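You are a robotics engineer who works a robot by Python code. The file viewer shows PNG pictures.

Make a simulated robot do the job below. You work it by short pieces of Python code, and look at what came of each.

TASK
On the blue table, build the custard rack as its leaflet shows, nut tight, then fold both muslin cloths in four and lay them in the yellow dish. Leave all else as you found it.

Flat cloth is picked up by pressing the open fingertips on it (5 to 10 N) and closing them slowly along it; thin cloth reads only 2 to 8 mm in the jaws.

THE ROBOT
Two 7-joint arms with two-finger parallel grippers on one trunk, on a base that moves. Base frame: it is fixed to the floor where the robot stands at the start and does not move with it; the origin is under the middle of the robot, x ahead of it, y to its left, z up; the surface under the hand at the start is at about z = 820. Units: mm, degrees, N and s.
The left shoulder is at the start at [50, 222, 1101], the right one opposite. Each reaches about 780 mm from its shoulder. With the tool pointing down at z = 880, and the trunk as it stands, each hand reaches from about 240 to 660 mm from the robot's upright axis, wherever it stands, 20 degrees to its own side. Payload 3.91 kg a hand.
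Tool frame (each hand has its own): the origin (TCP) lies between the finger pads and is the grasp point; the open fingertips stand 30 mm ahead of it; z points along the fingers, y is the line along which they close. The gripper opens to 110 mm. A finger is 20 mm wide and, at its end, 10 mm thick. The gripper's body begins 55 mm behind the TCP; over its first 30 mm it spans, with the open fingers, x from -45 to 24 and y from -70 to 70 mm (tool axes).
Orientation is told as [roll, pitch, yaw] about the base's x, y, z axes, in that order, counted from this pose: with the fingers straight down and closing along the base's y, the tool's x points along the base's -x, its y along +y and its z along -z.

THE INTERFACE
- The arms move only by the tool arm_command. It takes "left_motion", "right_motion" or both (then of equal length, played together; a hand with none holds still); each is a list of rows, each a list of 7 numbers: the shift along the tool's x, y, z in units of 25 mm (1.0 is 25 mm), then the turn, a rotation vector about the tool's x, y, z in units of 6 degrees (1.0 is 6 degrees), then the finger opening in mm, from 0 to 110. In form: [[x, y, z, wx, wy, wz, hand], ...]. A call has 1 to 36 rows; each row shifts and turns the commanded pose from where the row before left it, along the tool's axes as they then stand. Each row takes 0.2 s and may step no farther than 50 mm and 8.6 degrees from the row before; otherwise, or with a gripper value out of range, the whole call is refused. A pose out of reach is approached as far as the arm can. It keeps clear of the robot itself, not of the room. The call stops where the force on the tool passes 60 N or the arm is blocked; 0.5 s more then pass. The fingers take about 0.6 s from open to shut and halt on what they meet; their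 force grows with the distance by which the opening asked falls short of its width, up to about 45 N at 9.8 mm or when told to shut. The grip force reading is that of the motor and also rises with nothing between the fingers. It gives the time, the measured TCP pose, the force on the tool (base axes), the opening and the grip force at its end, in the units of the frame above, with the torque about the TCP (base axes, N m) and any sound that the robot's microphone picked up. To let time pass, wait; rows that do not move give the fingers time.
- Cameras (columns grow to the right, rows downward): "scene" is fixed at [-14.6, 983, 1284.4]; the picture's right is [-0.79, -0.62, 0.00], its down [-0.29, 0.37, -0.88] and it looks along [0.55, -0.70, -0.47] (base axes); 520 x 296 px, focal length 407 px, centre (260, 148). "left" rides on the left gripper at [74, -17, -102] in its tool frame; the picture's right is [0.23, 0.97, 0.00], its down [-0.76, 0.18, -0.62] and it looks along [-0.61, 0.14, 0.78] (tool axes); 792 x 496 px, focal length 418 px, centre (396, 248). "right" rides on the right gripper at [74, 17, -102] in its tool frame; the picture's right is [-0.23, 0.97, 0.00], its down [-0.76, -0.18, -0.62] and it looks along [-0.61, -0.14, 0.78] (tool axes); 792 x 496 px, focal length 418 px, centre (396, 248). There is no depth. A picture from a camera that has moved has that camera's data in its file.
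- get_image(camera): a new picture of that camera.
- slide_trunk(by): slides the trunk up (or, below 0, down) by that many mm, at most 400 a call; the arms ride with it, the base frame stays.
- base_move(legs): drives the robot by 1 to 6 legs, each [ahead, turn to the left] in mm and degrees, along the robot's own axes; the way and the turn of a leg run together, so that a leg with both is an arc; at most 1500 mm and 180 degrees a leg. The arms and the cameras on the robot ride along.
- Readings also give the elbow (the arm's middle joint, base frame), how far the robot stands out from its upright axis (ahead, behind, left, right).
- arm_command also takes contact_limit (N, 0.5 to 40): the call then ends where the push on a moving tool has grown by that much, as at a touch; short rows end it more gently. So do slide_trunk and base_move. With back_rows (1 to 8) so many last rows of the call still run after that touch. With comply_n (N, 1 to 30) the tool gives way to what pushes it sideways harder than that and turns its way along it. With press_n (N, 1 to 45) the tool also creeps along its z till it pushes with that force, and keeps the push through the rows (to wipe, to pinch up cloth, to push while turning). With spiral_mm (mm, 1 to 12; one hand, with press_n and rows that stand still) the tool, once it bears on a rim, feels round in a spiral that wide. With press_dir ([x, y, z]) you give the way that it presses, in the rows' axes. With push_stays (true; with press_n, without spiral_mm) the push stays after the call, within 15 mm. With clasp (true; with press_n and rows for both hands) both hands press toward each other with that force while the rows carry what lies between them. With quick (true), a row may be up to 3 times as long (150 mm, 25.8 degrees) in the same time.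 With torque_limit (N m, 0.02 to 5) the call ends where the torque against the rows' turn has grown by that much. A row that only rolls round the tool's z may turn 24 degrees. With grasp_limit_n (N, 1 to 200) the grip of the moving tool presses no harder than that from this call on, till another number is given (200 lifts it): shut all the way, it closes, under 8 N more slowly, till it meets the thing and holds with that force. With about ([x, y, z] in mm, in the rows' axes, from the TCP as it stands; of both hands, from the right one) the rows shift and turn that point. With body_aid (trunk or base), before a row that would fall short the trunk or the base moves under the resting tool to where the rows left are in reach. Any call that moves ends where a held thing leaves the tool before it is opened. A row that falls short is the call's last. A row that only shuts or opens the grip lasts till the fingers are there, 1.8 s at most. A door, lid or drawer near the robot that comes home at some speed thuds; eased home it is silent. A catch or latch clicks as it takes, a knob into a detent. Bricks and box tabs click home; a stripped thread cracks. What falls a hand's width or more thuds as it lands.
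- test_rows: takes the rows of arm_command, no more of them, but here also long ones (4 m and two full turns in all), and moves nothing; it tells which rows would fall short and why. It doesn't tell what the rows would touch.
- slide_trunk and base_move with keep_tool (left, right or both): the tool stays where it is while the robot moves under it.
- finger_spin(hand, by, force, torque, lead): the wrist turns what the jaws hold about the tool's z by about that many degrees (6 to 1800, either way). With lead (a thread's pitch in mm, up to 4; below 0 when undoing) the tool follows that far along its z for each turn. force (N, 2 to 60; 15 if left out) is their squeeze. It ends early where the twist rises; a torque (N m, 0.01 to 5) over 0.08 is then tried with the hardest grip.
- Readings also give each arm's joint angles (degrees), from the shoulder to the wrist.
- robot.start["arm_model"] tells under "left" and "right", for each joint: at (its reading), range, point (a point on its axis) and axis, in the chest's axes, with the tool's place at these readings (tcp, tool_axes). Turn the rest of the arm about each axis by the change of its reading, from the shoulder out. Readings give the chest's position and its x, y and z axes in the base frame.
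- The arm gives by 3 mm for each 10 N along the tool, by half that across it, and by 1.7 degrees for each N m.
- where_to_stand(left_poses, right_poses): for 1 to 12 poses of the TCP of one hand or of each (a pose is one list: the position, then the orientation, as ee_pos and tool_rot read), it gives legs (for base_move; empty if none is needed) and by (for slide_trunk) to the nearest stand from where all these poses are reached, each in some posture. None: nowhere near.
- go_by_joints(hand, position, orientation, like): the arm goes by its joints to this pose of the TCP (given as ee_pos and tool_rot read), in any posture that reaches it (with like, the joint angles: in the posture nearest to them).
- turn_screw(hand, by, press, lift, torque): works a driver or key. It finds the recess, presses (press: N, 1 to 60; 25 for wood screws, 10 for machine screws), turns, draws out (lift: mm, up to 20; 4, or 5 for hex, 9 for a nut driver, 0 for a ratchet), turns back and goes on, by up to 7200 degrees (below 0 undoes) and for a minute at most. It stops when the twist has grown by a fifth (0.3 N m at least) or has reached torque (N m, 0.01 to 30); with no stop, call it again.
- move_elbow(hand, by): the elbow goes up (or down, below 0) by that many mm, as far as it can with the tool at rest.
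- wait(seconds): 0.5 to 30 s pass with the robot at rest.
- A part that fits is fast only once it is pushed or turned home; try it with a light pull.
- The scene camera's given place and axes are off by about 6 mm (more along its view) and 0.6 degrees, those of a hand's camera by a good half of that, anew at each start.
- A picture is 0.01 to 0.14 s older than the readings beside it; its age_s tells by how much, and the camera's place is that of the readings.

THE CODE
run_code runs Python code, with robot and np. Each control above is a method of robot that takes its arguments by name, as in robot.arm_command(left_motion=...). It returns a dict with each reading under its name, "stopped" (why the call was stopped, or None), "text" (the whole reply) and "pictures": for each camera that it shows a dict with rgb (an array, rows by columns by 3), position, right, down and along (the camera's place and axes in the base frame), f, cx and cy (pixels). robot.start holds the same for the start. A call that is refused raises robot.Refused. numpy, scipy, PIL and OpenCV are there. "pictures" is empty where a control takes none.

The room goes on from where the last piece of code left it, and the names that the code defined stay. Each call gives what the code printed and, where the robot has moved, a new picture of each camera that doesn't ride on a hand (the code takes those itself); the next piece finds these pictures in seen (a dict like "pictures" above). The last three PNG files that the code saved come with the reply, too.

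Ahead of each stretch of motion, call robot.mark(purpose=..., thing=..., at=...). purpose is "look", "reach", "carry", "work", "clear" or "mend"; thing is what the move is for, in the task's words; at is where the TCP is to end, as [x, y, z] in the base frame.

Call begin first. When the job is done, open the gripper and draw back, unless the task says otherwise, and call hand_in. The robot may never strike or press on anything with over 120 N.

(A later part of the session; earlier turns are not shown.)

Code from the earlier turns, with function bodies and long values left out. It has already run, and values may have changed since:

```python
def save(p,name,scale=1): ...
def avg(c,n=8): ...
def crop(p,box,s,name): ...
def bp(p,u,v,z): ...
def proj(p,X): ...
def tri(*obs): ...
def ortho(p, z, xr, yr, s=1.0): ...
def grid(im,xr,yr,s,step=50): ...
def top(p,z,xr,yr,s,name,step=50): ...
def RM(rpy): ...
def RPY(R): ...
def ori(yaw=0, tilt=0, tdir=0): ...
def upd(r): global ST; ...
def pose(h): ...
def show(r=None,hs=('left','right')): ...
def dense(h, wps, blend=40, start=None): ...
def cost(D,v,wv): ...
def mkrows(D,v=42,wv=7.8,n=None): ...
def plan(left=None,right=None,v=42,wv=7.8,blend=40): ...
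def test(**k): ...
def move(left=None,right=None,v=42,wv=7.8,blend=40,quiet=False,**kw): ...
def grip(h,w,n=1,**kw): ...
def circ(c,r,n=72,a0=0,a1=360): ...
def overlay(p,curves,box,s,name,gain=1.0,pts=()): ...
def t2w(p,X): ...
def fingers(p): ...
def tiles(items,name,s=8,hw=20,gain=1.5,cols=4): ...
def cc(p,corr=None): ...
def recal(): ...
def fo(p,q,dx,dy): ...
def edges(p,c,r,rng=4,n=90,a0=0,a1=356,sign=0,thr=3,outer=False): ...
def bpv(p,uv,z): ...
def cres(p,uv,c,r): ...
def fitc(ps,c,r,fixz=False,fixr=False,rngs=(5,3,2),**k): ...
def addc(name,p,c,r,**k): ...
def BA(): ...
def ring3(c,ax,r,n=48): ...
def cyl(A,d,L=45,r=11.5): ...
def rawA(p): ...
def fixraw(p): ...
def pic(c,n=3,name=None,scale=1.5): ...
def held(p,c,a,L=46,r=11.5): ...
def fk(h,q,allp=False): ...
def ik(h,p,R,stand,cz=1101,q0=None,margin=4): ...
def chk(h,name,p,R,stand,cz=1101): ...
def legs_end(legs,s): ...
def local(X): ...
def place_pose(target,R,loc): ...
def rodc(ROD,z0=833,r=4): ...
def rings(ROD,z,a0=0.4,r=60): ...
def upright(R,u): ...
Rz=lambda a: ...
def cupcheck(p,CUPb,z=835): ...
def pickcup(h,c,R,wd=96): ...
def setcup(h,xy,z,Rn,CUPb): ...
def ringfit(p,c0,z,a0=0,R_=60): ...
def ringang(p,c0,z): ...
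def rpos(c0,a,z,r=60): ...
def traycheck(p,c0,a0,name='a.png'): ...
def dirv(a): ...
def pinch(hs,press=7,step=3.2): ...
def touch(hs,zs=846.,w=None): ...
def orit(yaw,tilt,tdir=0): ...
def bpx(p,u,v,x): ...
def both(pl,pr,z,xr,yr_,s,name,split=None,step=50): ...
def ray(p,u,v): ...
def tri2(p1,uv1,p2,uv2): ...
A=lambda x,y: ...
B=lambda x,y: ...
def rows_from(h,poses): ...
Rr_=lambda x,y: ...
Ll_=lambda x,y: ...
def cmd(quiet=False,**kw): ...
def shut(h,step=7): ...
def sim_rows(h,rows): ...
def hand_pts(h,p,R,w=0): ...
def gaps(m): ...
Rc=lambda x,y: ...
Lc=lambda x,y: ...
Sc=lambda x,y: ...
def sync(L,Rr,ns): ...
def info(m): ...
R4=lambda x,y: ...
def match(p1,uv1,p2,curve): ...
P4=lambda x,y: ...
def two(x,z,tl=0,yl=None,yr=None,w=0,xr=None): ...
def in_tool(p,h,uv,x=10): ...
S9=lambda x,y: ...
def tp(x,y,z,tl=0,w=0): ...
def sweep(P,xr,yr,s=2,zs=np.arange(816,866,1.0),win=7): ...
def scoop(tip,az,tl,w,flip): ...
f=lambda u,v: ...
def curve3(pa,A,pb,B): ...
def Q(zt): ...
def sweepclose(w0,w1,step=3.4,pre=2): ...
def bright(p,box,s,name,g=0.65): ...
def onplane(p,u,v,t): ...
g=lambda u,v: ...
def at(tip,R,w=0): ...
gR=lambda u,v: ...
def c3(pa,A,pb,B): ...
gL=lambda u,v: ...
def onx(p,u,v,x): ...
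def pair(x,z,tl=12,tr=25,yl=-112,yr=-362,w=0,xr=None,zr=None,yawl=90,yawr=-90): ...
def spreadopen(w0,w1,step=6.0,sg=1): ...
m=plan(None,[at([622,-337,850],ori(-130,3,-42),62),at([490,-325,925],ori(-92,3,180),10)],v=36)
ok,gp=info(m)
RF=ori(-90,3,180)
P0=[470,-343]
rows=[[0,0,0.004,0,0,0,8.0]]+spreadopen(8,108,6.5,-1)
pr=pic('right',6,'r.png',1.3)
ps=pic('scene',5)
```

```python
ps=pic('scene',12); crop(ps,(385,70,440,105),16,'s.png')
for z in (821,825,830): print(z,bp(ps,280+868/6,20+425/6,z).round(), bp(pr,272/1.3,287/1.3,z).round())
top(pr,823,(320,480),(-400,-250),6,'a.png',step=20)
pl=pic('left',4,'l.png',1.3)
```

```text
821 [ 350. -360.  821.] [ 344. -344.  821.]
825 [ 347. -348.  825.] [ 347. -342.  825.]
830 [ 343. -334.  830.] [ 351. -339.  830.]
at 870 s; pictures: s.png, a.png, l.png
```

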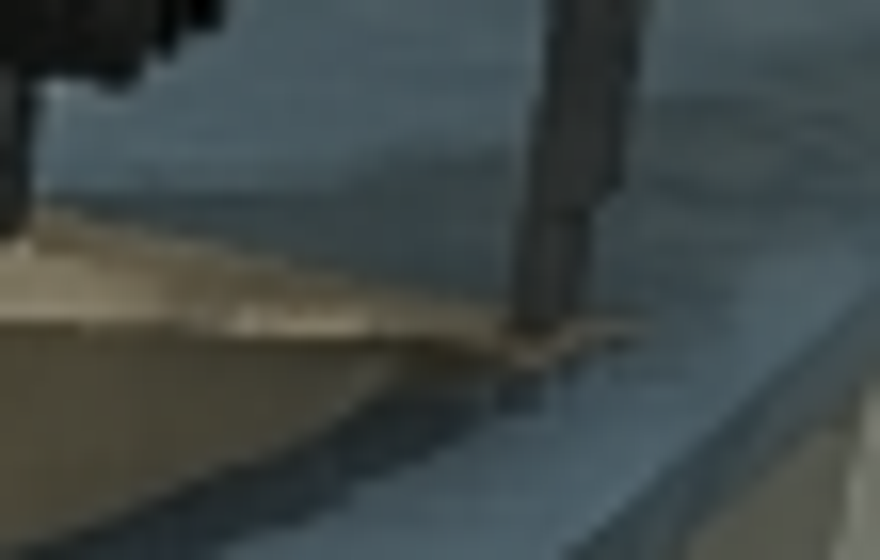

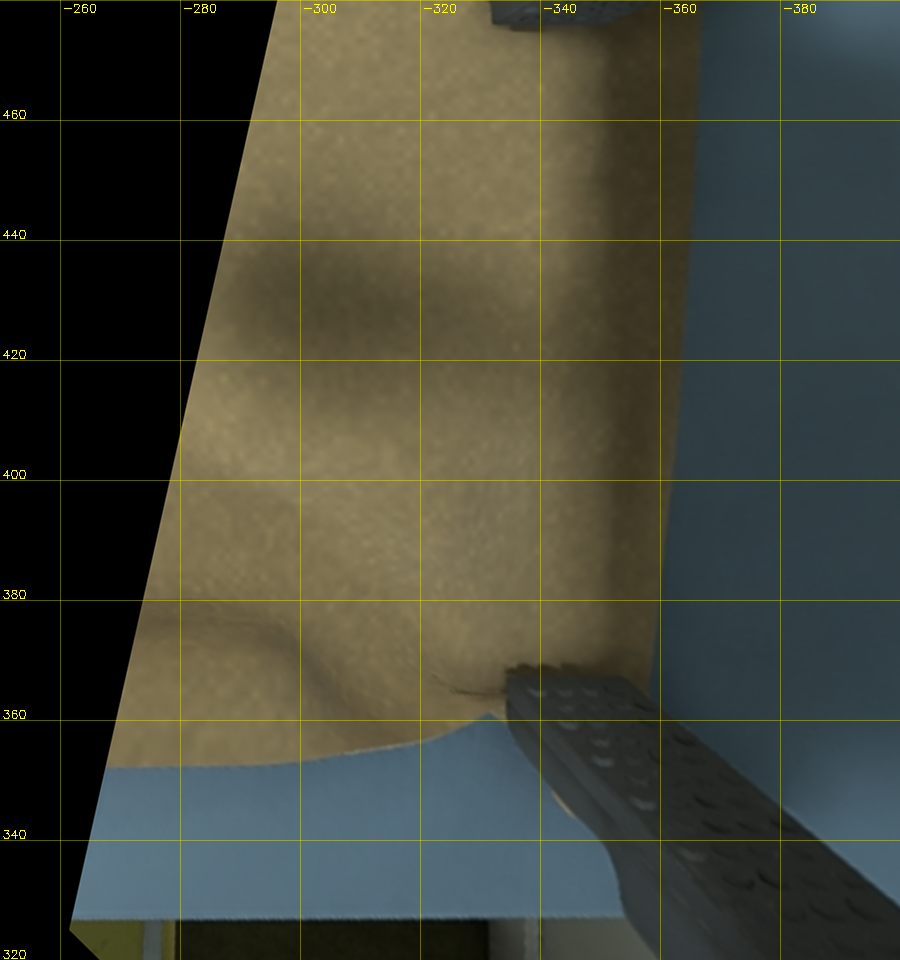

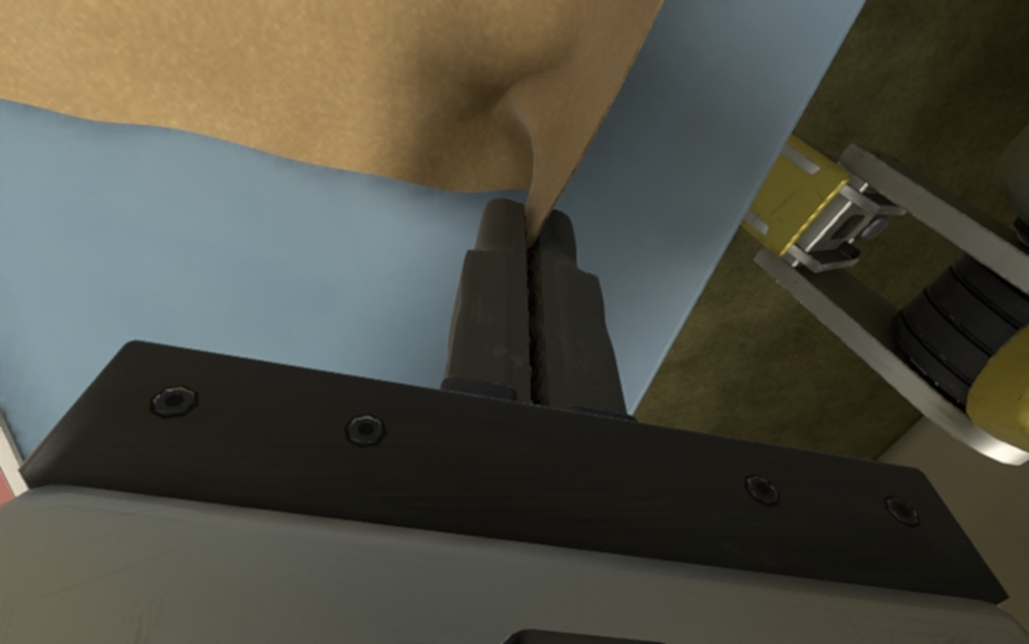

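```python
robot.mark(purpose='reach',thing='tan muslin cloth',at=[371,-329,853])
RP=ori(-45)
m=sync([at([406,-72,864],ori(90),0),at([402,-82,850],ori(90),0)],[at([419,-343,834],ori(-88,1,0),104),at([372,-329,836],RP,54)],[2,7]); ok,gp=info(m)
if ok and gp>15: cmd(**m)
pr=pic('right',6,'r.png',1.3); top(pr,823,(320,460),(-400,-260),6,'a.png',step=20)
```

```text
tips [274 273 269 265 262 258 255 252 249]
gap 64.0 step [(3, np.float64(0.2)), (7, np.float64(6.2))]
every row is in reach
t 871.9 stopped None base [136.0, -133.4, -10.5] chest [134.2, -132.3, 1102.8]
  left [401.4, -82.0, 879.5] [-0.1, -0.2, 90.2] F [-1.1, 0.1, -0.9] T [0.03, 0.01, 0.1] w 1.9 g 7.4 q [120.5, 24.5, -126.3, 139.3, -87.0, 55.3, 25.5] el [484.0, 140.0, 1234.0]
  right [370.7, -328.7, 864.5] [-0.8, 0.5, -44.9] F [1.1, 1.3, -0.5] T [-0.06, 0.19, 0.07] w 53.7 g 0.1 q [86.5, 49.5, -99.1, 140.1, -99.6, 84.6, -54.4] el [309.0, -608.0, 1087.0]
  > left joints allow a turn about the tool's z of: [190.0, -160.0]
  > right joints allow a turn about the tool's z of: [230.0, -120.0]
  > stops so far: 1
at 872 s; pictures: scene, r.png, a.png
```

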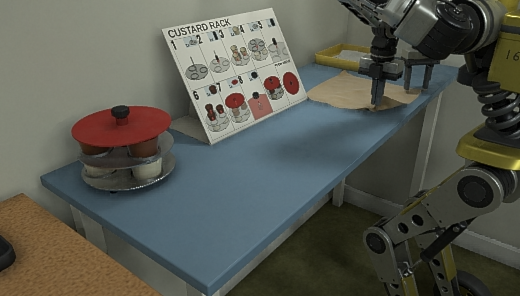

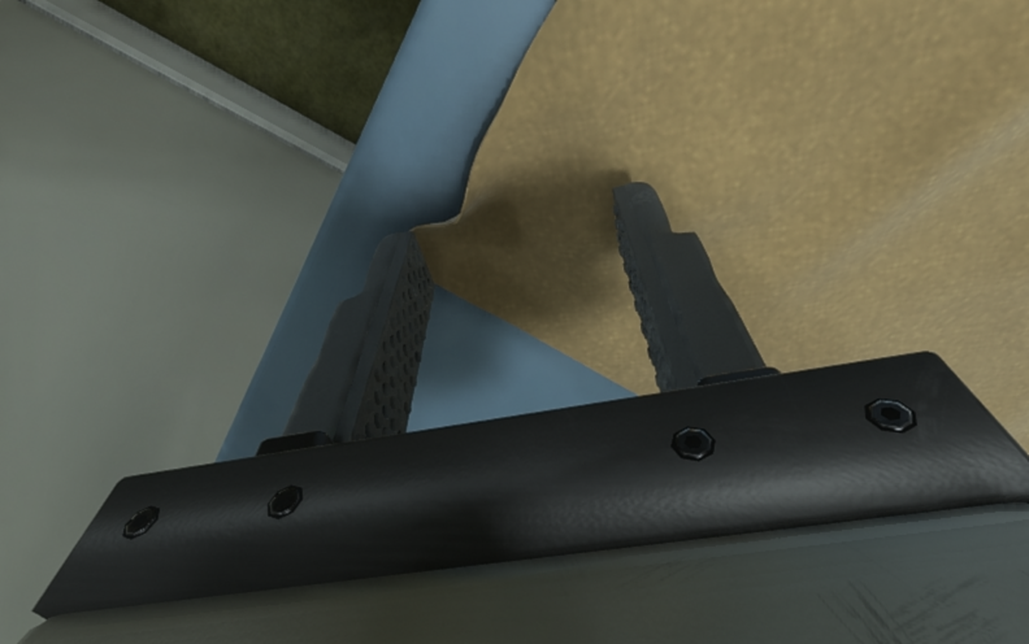

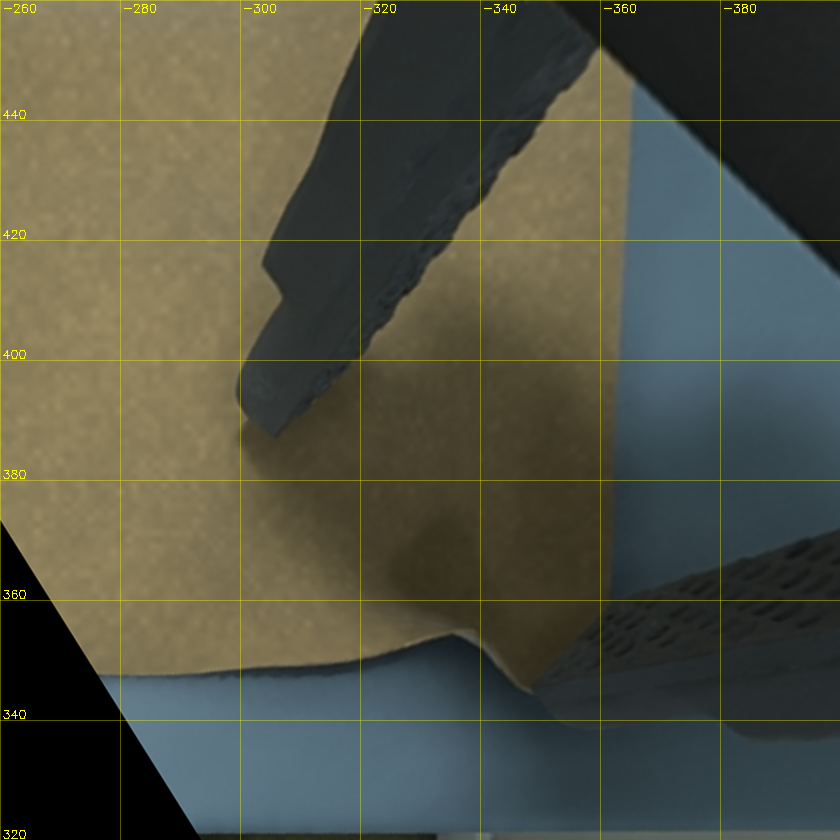

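```python
move(right=[at([370,-333,829],RP,54)],v=10,quiet=True)
r=move(right=[at([370,-333,816],RP,54)],v=3,contact_limit=5)
r=pinch(['right'],press=7)
pr=pic('right',4,'r.png',1.3)
```

```text
t 874.5 stopped stopped in row 5 (right hand): the force on the tool changed by as much as was asked; the commanded pose now lies on the row's line, as far along as the tool got base [136.0, -133.4, -10.5] chest [134.0, -132.3, 1102.7]
  right [370.1, -332.9, 851.2] [0.0, 0.1, -45.1] F [0.4, 1.5, 1.2] T [-0.34, 0.16, 0.13] w 53.7 g 0.0 q [84.5, 50.9, -100.5, 140.2, -103.6, 83.2, -54.8] el [302.0, -611.1, 1079.0]
  > right joints allow a turn about the tool's z of: [230.0, -120.0]
  > stops so far: 1
  > stopped in row 5 (right hand): the force on the tool changed by as much as was asked; the commanded pose now lies on the row's line, as far along as the tool got
t 890.7 stopped None base [136.0, -133.5, -10.5] chest [133.9, -132.2, 1102.8]
  right [370.2, -332.7, 851.0] [0.1, -0.1, -45.1] F [-0.2, 1.3, 5.8] T [-0.28, 0.05, 0.14] w 1.9 g 44.6 q [83.9, 50.8, -100.1, 140.3, -104.0, 83.6, -54.7] el [302.0, -611.0, 1078.0]
  > right joints allow a turn about the tool's z of: [230.0, -120.0]
  > stops so far: 1
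at 891 s; pictures: scene, r.png
```

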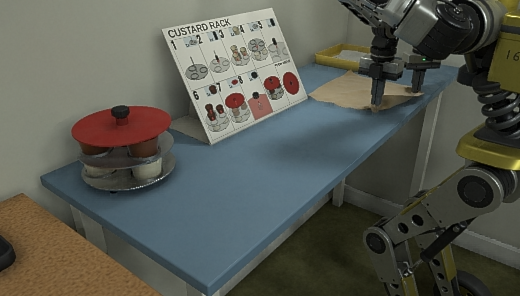

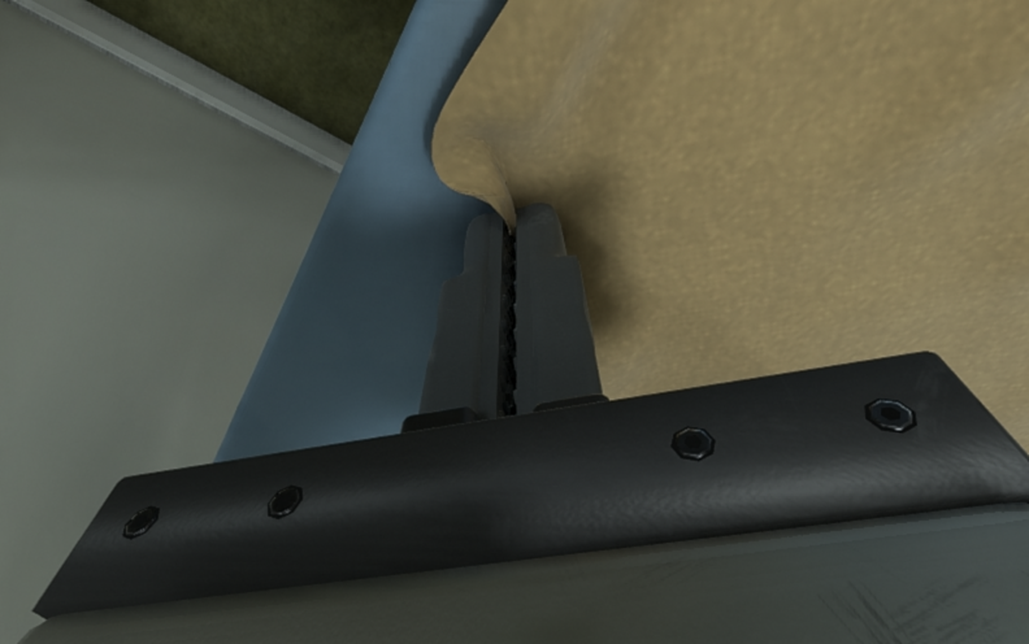

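```python
robot.mark(purpose='work',thing='tan muslin cloth',at=[400,-88,985])
L=[at([404,-84,885],ori(90,4,-90)),at([400,-90,990],ori(90,8,-90)),at([402,-90,952],ori(90,8,-90))]
Rr=[at([388,-343,868],ori(-55)),at([400,-354,976],ori(-85)),at([402,-354,940],ori(-90))]
m=sync(L,Rr,[3,6,3]); ok,gp=info(m)
if ok and gp>15: cmd(**m)
pr=pic('right',4,'r.png',1.3); pl=pic('left',4,'l.png',1.3); ps=pic('scene',5); crop(ps,(290,10,450,140),6,'s.png')
```

```text
tips [256 258 259 261 261 262 263 264 264 264 264 264]
gap 76.0 step [(18, np.float64(1.4)), (19, np.float64(5.1))]
every row is in reach
t 893.6 stopped None base [136.0, -133.4, -10.5] chest [133.9, -132.4, 1103.1]
  left [401.4, -86.2, 982.0] [0.1, 7.9, 89.8] F [-0.7, 0.3, -0.4] T [-0.01, -0.09, 0.17] w 1.9 g 7.2 q [132.3, 38.4, -113.1, 140.6, -65.8, 61.9, 11.7] el [437.0, 211.0, 1262.0]
  right [401.4, -354.7, 967.6] [-0.3, 0.2, -90.0] F [-0.6, 1.4, -0.1] T [-0.19, -0.03, 0.12] w 1.9 g 44.8 q [99.7, 54.0, -87.4, 134.1, -78.3, 93.4, -19.7] el [287.0, -619.0, 1136.0]
  > left joints allow a turn about the tool's z of: [190.0, -200.0]
  > right joints allow a turn about the tool's z of: [190.0, -150.0]
  > stops so far: 1
at 894 s; pictures: scene, r.png, l.png, s.png
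```

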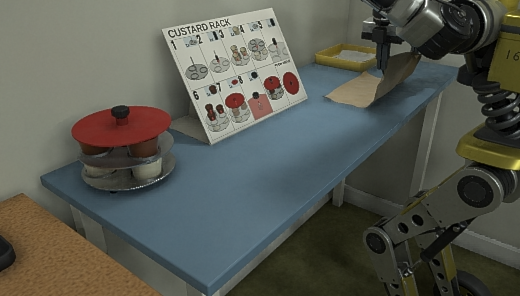

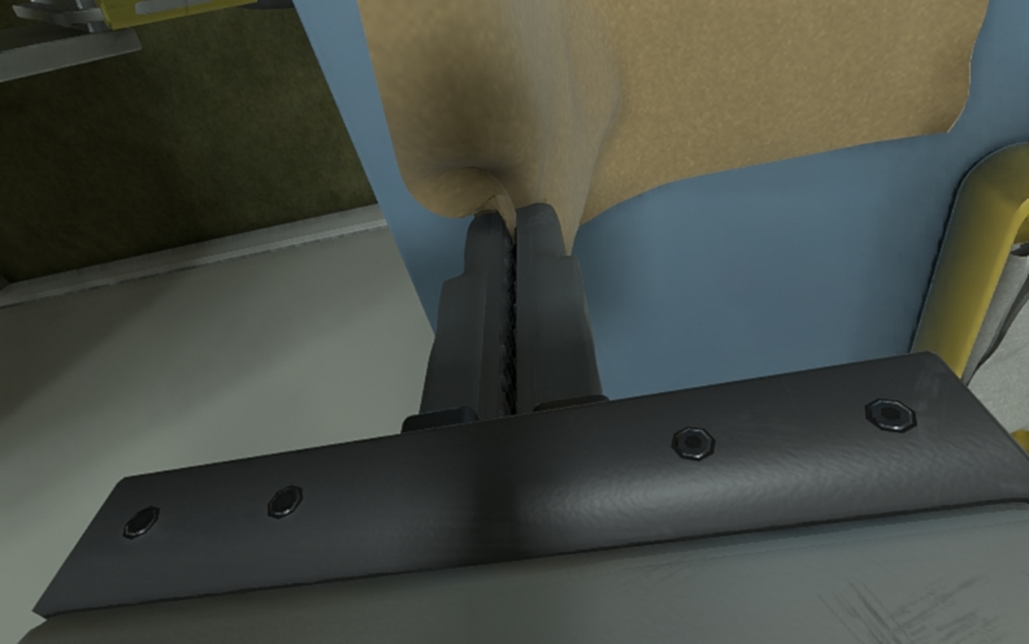

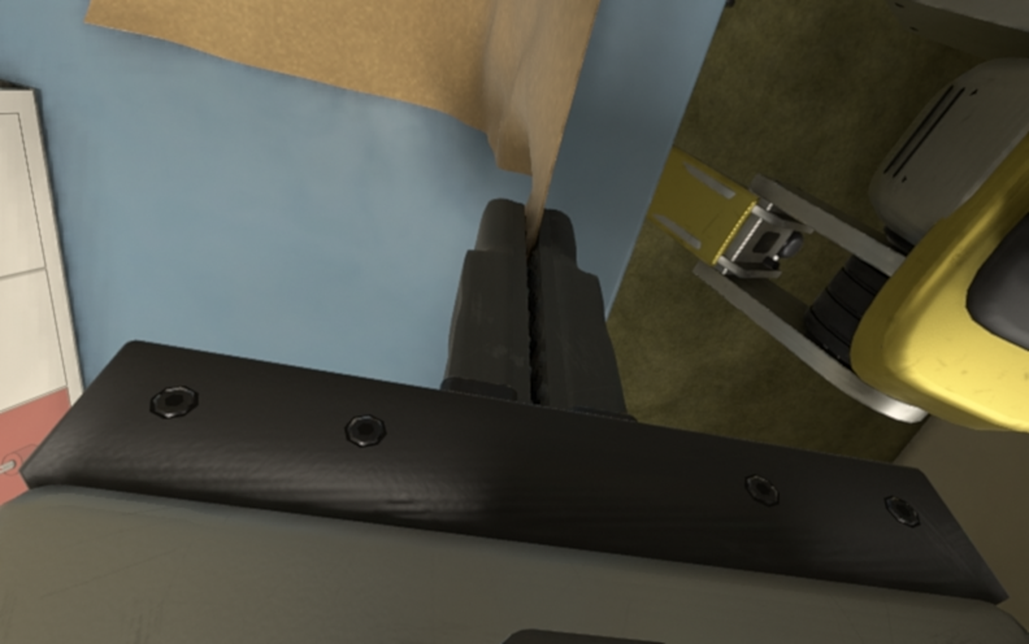

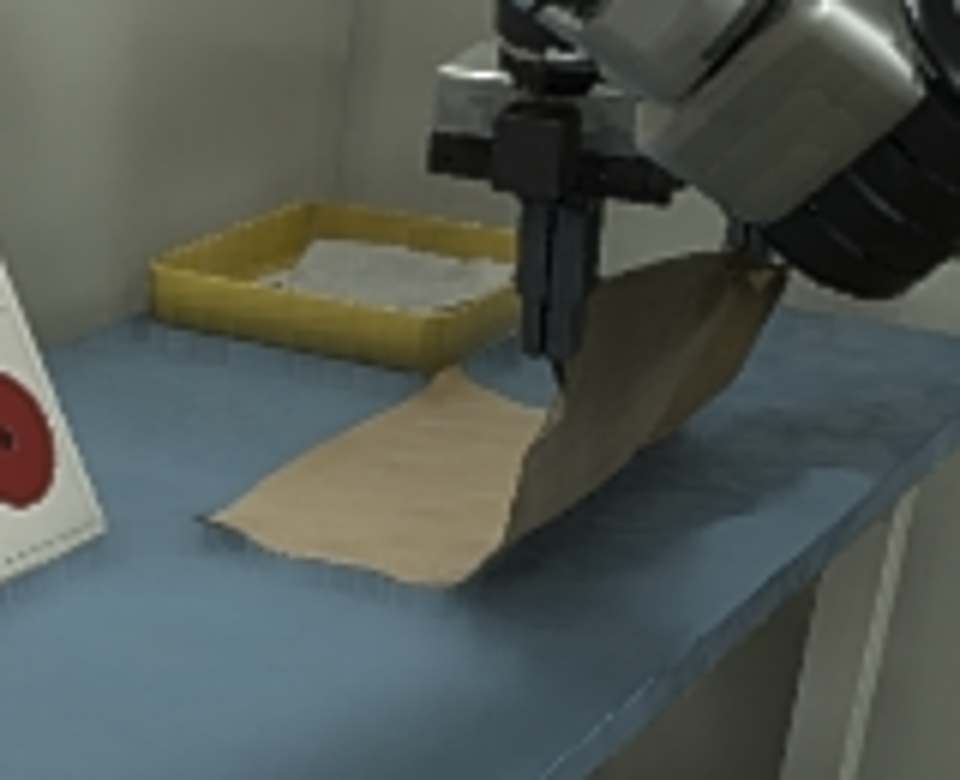

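```python
print('D',bp(pl,86/1.3,22/1.3,823).round(1),'left edge',bp(pl,430/1.3,108/1.3,821).round(1),bp(pl,480/1.3,128/1.3,821).round(1))
print('c1',bp(pr,948/1.3,132/1.3,824).round(1),bp(pr,985/1.3,5/1.3,821).round(1),'right edge',bp(pr,670/1.3,183/1.3,821).round(1),bp(pr,590/1.3,218/1.3,821).round(1))
top(pr,821,(350,620),(-440,-280),3,'a.png',step=20); top(pl,821,(350,620),(-180,-20),3,'b.png',step=20)
```

```text
D [589.3 -95.5 823. ] left edge [441.2 -93.1 821. ] [416.4 -89.4 821. ]
c1 [ 586.1 -405.9  824. ] [ 589.7 -356.3  821. ] right edge [ 464.5 -404.4  821. ] [ 424.2 -414.5  821. ]
at 894 s; pictures: a.png, b.png
```

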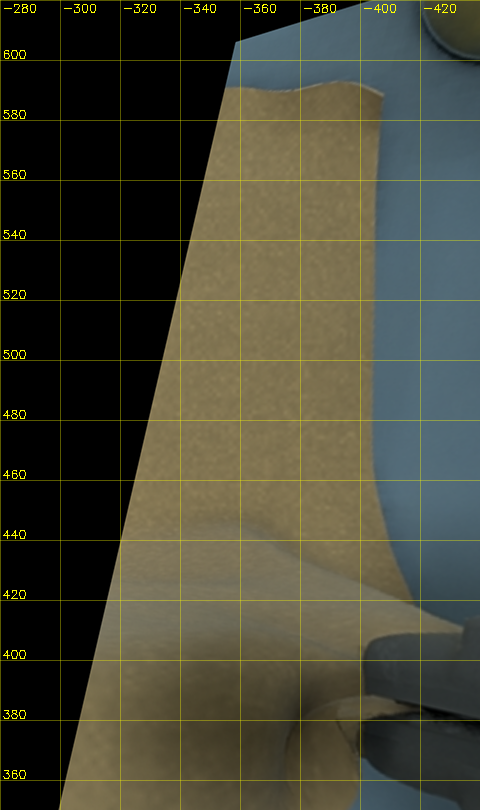

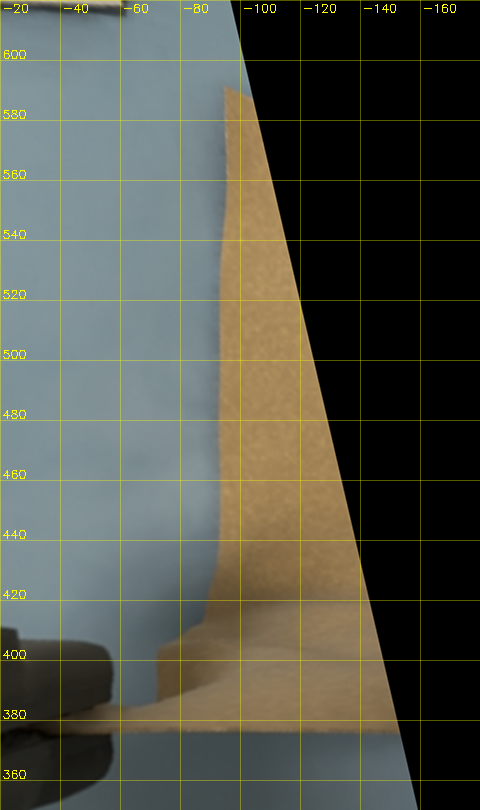

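```python
robot.mark(purpose='work',thing='tan muslin cloth',at=[566,-100,860])
L=[at([452,-97,953],ori(90,6,-90)),at([505,-101,933],ori(90,4,-90)),at([545,-102,898],ori(92,2,-90)),at([565,-101,848],ori(95,0,-90))]
Rr=[at([450,-363,942],ori(-100)),at([498,-368,924],ori(-112)),at([535,-370,892],ori(-124)),at([554,-371,846],ori(-133))]
m=sync(L,Rr,[3,3,3,4]); ok,gp=info(m)
if ok and gp>15: cmd(**m)
pr=pic('right',4,'r.png',1.3); pl=pic('left',4,'l.png',1.3); ps=pic('scene',5); crop(ps,(290,10,450,140),6,'s.png')
```

```text
tips [265 266 266 267 267 267 268 268 268 269 269 270 270]
gap 91.0 step [(19, np.float64(0.9)), (17, np.float64(4.0))]
every row is in reach
t 896.7 stopped None base [136.0, -133.5, -10.5] chest [133.9, -132.4, 1103.8]
  left [566.4, -100.8, 877.9] [-0.1, -0.2, 95.3] F [-3.4, -0.2, 0.8] T [-0.06, -0.43, 0.11] w 1.9 g 6.9 q [112.3, 26.6, -124.9, 105.0, -75.2, 62.5, -5.7] el [498.0, 147.0, 1197.0]
  right [554.7, -371.4, 876.0] [0.5, 0.1, -132.9] F [-0.6, 2.1, 0.0] T [-0.11, 0.06, 0.32] w 1.9 g 45.1 q [89.0, 39.3, -95.8, 98.6, -92.2, 83.7, 2.1] el [351.0, -574.0, 1098.0]
  > left joints allow a turn about the tool's z of: [160.0, -190.0]
  > right joints allow a turn about the tool's z of: [170.0, -170.0]
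  > stops so far: 1
at 897 s; pictures: scene, r.png, l.png, s.png
```

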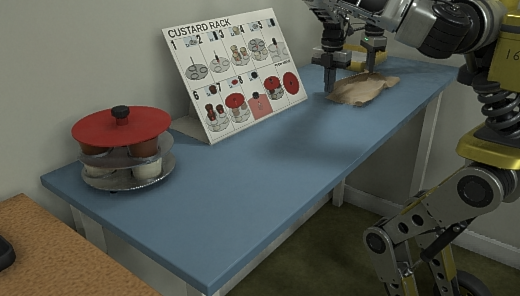

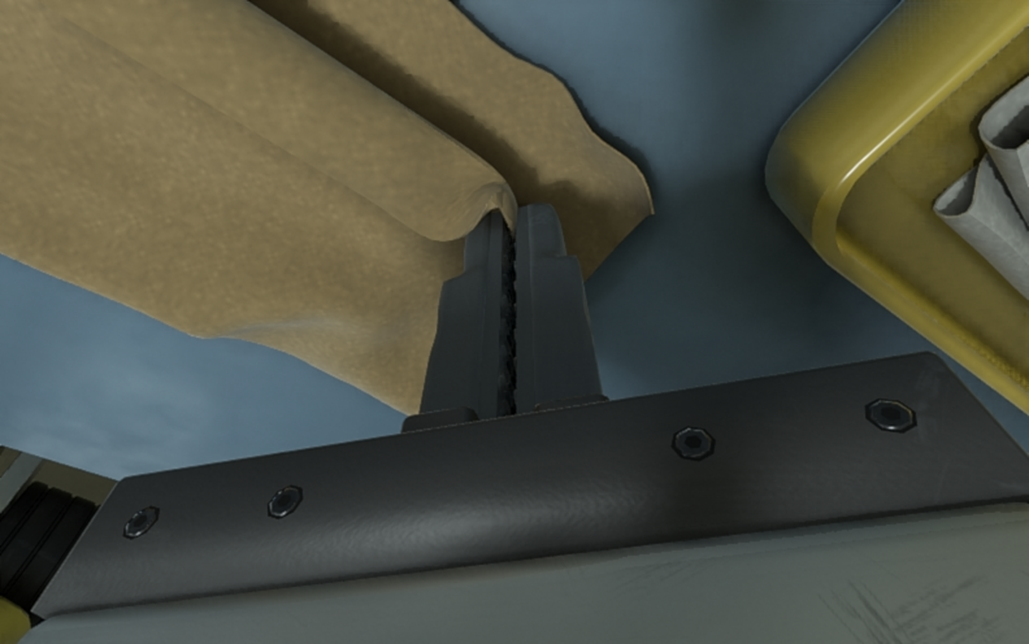

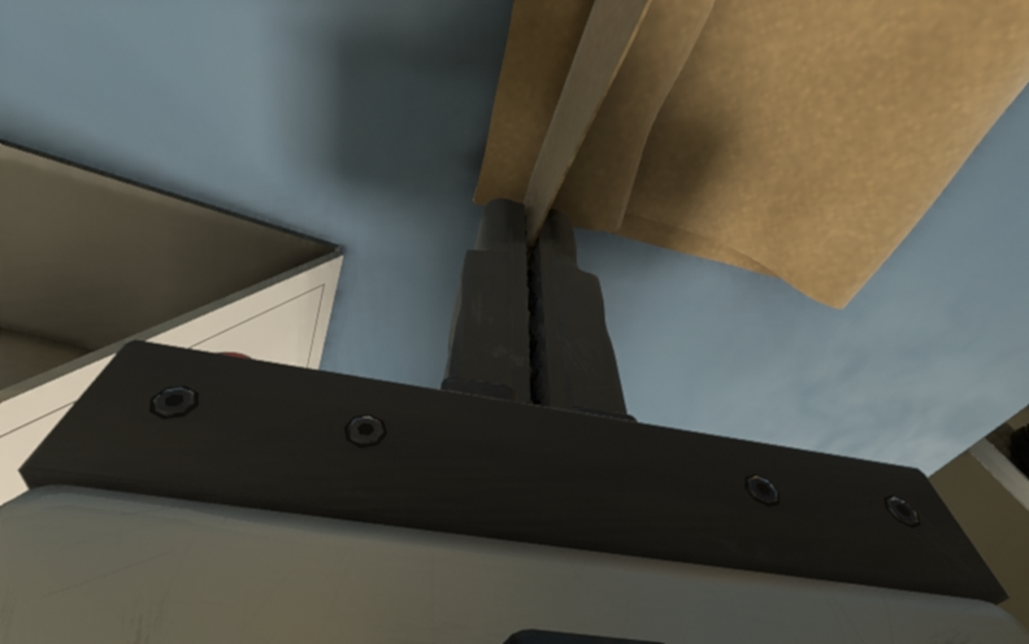

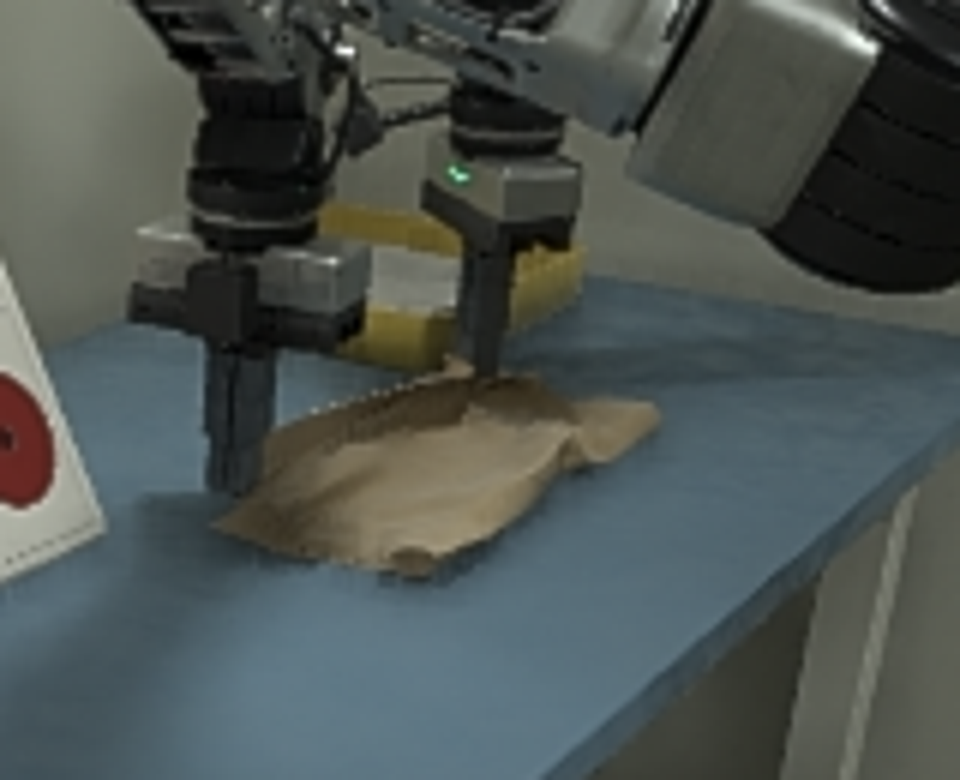

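```python
print('fold L',[bp(pl,u/1.3,v/1.3,830).round() for u,v in [(840,307),(940,190),(1025,85)]],'D',bp(pl,474/1.3,201/1.3,822).round())
print('fold R',[bp(pr,u/1.3,v/1.3,830).round() for u,v in [(0,255),(200,338),(290,355),(410,412)]],'c1',bp(pr,653/1.3,213/1.3,824).round())
top(pr,826,(400,620),(-440,-240),4,'a.png',step=20); top(pl,826,(400,620),(-200,-60),4,'b.png',step=20)
pl=pic('left',8); bright(pl,(330,0,680,250),3,'c.png')
```

```text
fold L [array([ 449., -100.,  830.]), array([ 451., -146.,  830.]), array([ 453., -176.,  830.])] D [580. -94. 822.]
fold R [array([ 453., -245.,  830.]), array([ 453., -306.,  830.]), array([ 462., -335.,  830.]), array([ 459., -385.,  830.])] c1 [ 576. -408.  824.]
at 897 s; pictures: a.png, b.png, c.png
```

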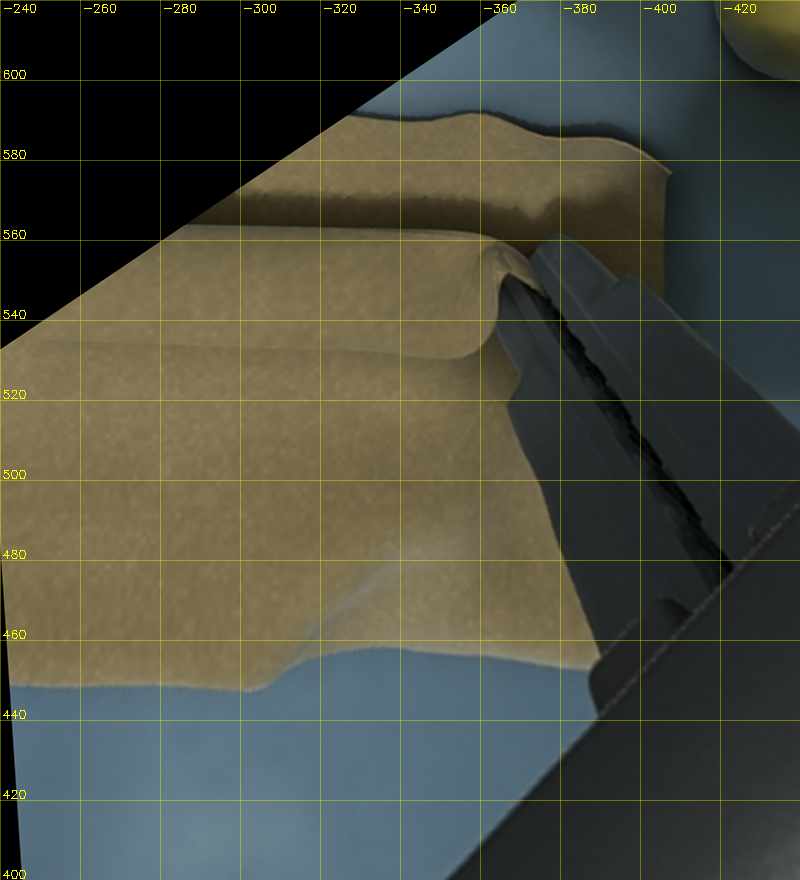

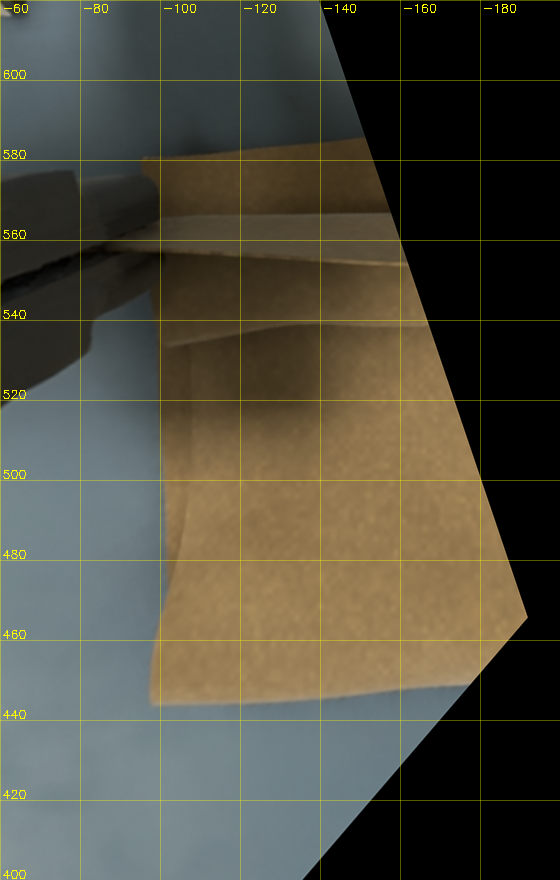

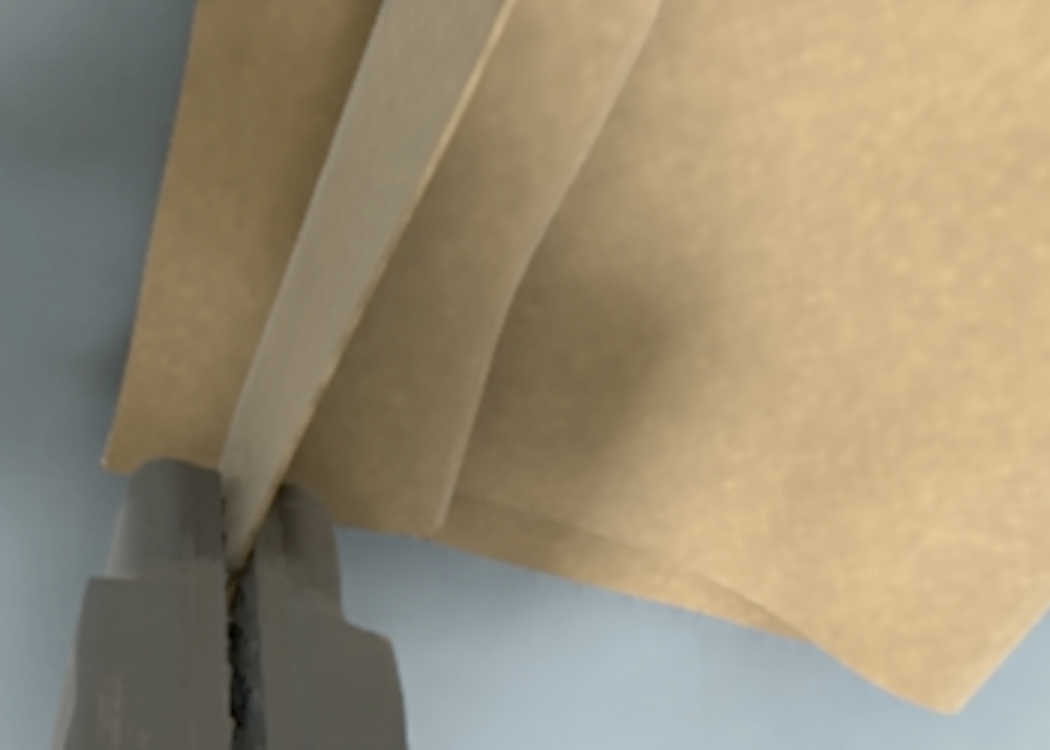

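```python
robot.mark(purpose='mend',thing='tan muslin cloth',at=[566,-100,875])
Lp=[(530,-101,905),(470,-100,935),(415,-98,925),(462,-99,913),(510,-100,892),(545,-100,866),(564,-100,848)]
Rp=[(520,-369,898),(465,-367,924),(413,-365,914),(458,-366,903),(503,-368,884),(536,-369,862),(553,-370,846)]
yw=[-124,-112,-104,-110,-118,-126,-132]
L=[at(p,ori(93)) for p in Lp]; Rr=[at(p,ori(y)) for p,y in zip(Rp,yw)]
m=sync(L,Rr,[3,3,3,3,3,3,2]); ok,gp=info(m)
if ok and gp>15: cmd(**m)
pr=pic('right',4,'r.png',1.3); pl=pic('left',4,'l.png',1.3); ps=pic('scene',5); crop(ps,(290,10,450,140),6,'s.png')
```

```text
tips [270 269 268 268 268 267 267 267 267 267 267 267 268 268 268 269 269 269 270 270]
gap 79.0 step [(23, np.float64(0.8)), (21, np.float64(4.0))]
every row is in reach
t 901.2 stopped None base [136.0, -133.4, -10.5] chest [133.8, -132.3, 1103.0]
  left [563.4, -99.8, 877.8] [0.1, 0.1, 92.9] F [-1.0, -0.9, -0.9] T [0.02, 0.05, 0.08] w 1.9 g 7.1 q [112.3, 27.2, -124.6, 105.8, -75.5, 62.6, -7.9] el [497.0, 151.0, 1196.0]
  right [553.0, -369.8, 876.1] [0.1, 0.1, -132.1] F [-0.3, 1.8, 0.0] T [-0.1, 0.08, 0.05] w 1.9 g 45.2 q [88.5, 39.3, -94.9, 98.8, -92.2, 84.3, 1.4] el [351.0, -574.0, 1095.0]
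  > left joints allow a turn about the tool's z of: [160.0, -190.0]
  > right joints allow a turn about the tool's z of: [170.0, -170.0]
  > stops so far: 1
at 902 s; pictures: scene, r.png, l.png, s.png
```

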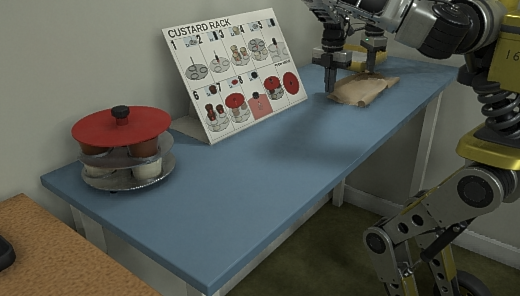

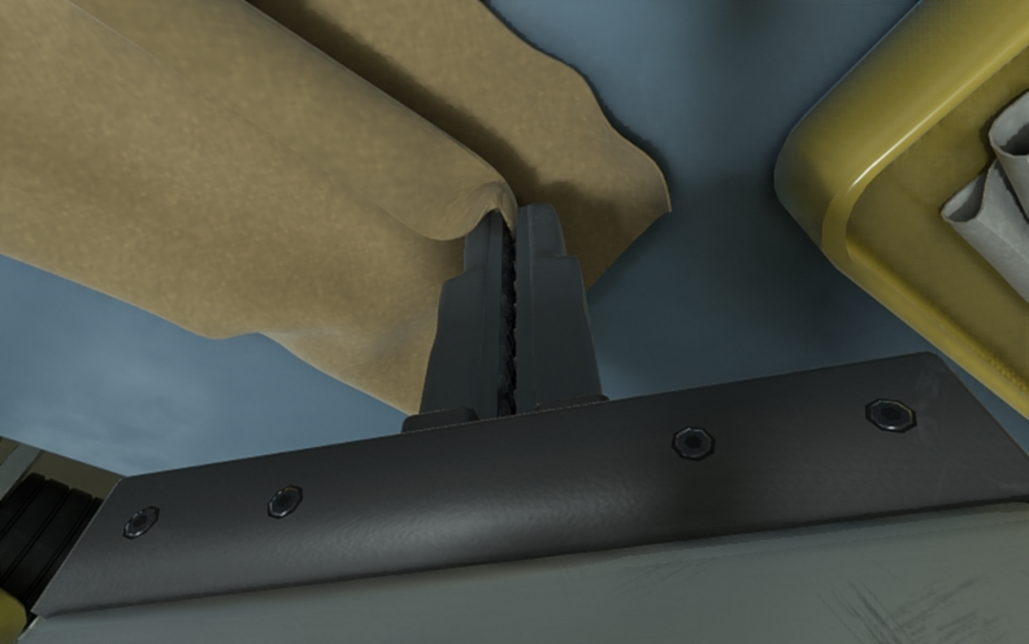

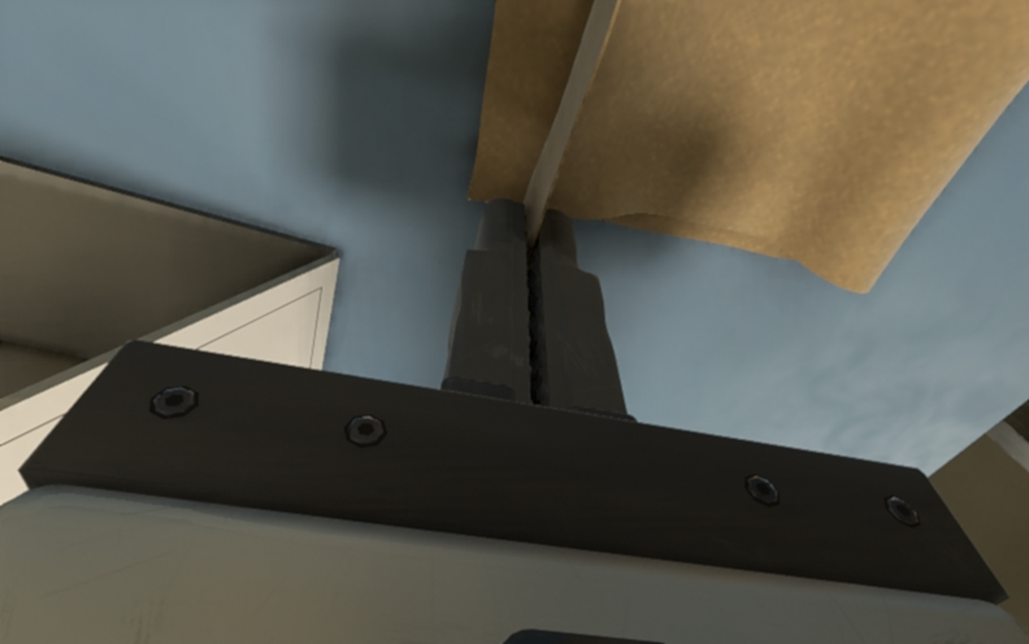

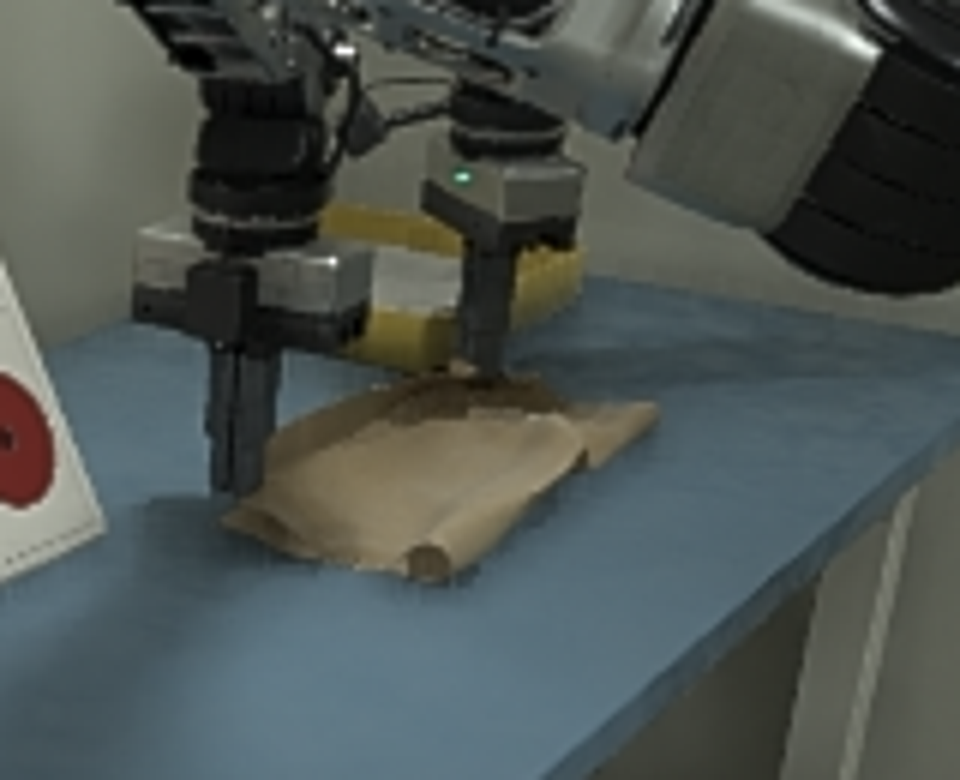

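```python
print('fold L',[bp(pl,u/1.3,v/1.3,830).round() for u,v in [(866,292),(1025,85)]],'D',bp(pl,469/1.3,199/1.3,822).round())
print('fold R',[bp(pr,u/1.3,v/1.3,830).round() for u,v in [(0,255),(210,338),(260,333),(410,412)]],'c1',bp(pr,671/1.3,211/1.3,824).round())
robot.mark(purpose='work',thing='tan muslin cloth',at=[565,-99,859])
m=sync([at([565,-99,830],ori(93))],[at([554,-372,830],ori(-132))],[3]); ok,gp=info(m)
if ok: cmd(**m)
lr=[[0,0,0,0,0,0,w] for w in (10.,18.,24.,26.,26.)]
rr=[[0,0,0,0,0,0,w] for w in (10.,24.,40.,56.,70.)]
cmd(left_motion=lr,right_motion=rr)
pr=pic('right',4,'r.png',1.3); pl=pic('left',4,'l.png',1.3); ps=pic('scene',5); crop(ps,(290,10,450,140),6,'s.png')
```

```text
fold L [array([ 442., -103.,  830.]), array([ 446., -171.,  830.])] D [579. -94. 822.]
fold R [array([ 447., -243.,  830.]), array([ 451., -308.,  830.]), array([ 463., -322.,  830.]), array([ 457., -385.,  830.])] c1 [ 579. -410.  824.]
tips [271 272 273]
gap 103.0 step [(6, np.float64(0.1)), (5, np.float64(0.1))]
every row is in reach
t 902.6 stopped None base [136.0, -133.5, -10.5] chest [134.2, -132.4, 1102.8]
  left [565.4, -99.1, 860.2] [0.2, 0.1, 92.9] F [0.0, 0.9, 0.0] T [-0.43, 0.14, 0.13] w 1.9 g 7.0 q [111.0, 26.2, -126.7, 104.9, -76.5, 60.0, -7.8] el [500.0, 145.0, 1190.0]
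  right [554.6, -372.0, 860.5] [-0.6, -0.2, -132.0] F [0.4, 3.1, 2.7] T [-0.49, 0.1, 0.19] w 1.9 g 45.2 q [86.8, 39.0, -95.5, 97.3, -92.8, 83.1, 0.2] el [352.0, -573.0, 1087.0]
  > left joints allow a turn about the tool's z of: [160.0, -190.0]
  > right joints allow a turn about the tool's z of: [170.0, -170.0]
  > stops so far: 1
t 904.9 stopped None base [136.0, -133.4, -10.5] chest [134.1, -132.3, 1102.8]
  left [565.3, -99.0, 860.4] [0.1, 0.1, 92.9] F [-0.1, 2.1, -0.3] T [-0.4, 0.12, 0.13] w 26.7 g 0.0 q [111.0, 26.2, -126.7, 105.0, -76.5, 60.0, -7.8] el [500.0, 145.0, 1190.0]
  right [554.5, -372.5, 860.2] [-0.6, -0.2, -132.0] F [0.4, 2.2, 1.9] T [-0.51, 0.07, 0.15] w 69.9 g 0.2 q [86.8, 39.0, -95.5, 97.3, -92.8, 83.1, 0.1] el [351.0, -573.0, 1087.0]
  > left joints allow a turn about the tool's z of: [160.0, -190.0]
  > right joints allow a turn about the tool's z of: [170.0, -170.0]
  > stops so far: 1
at 905 s; pictures: scene, r.png, l.png, s.png
```

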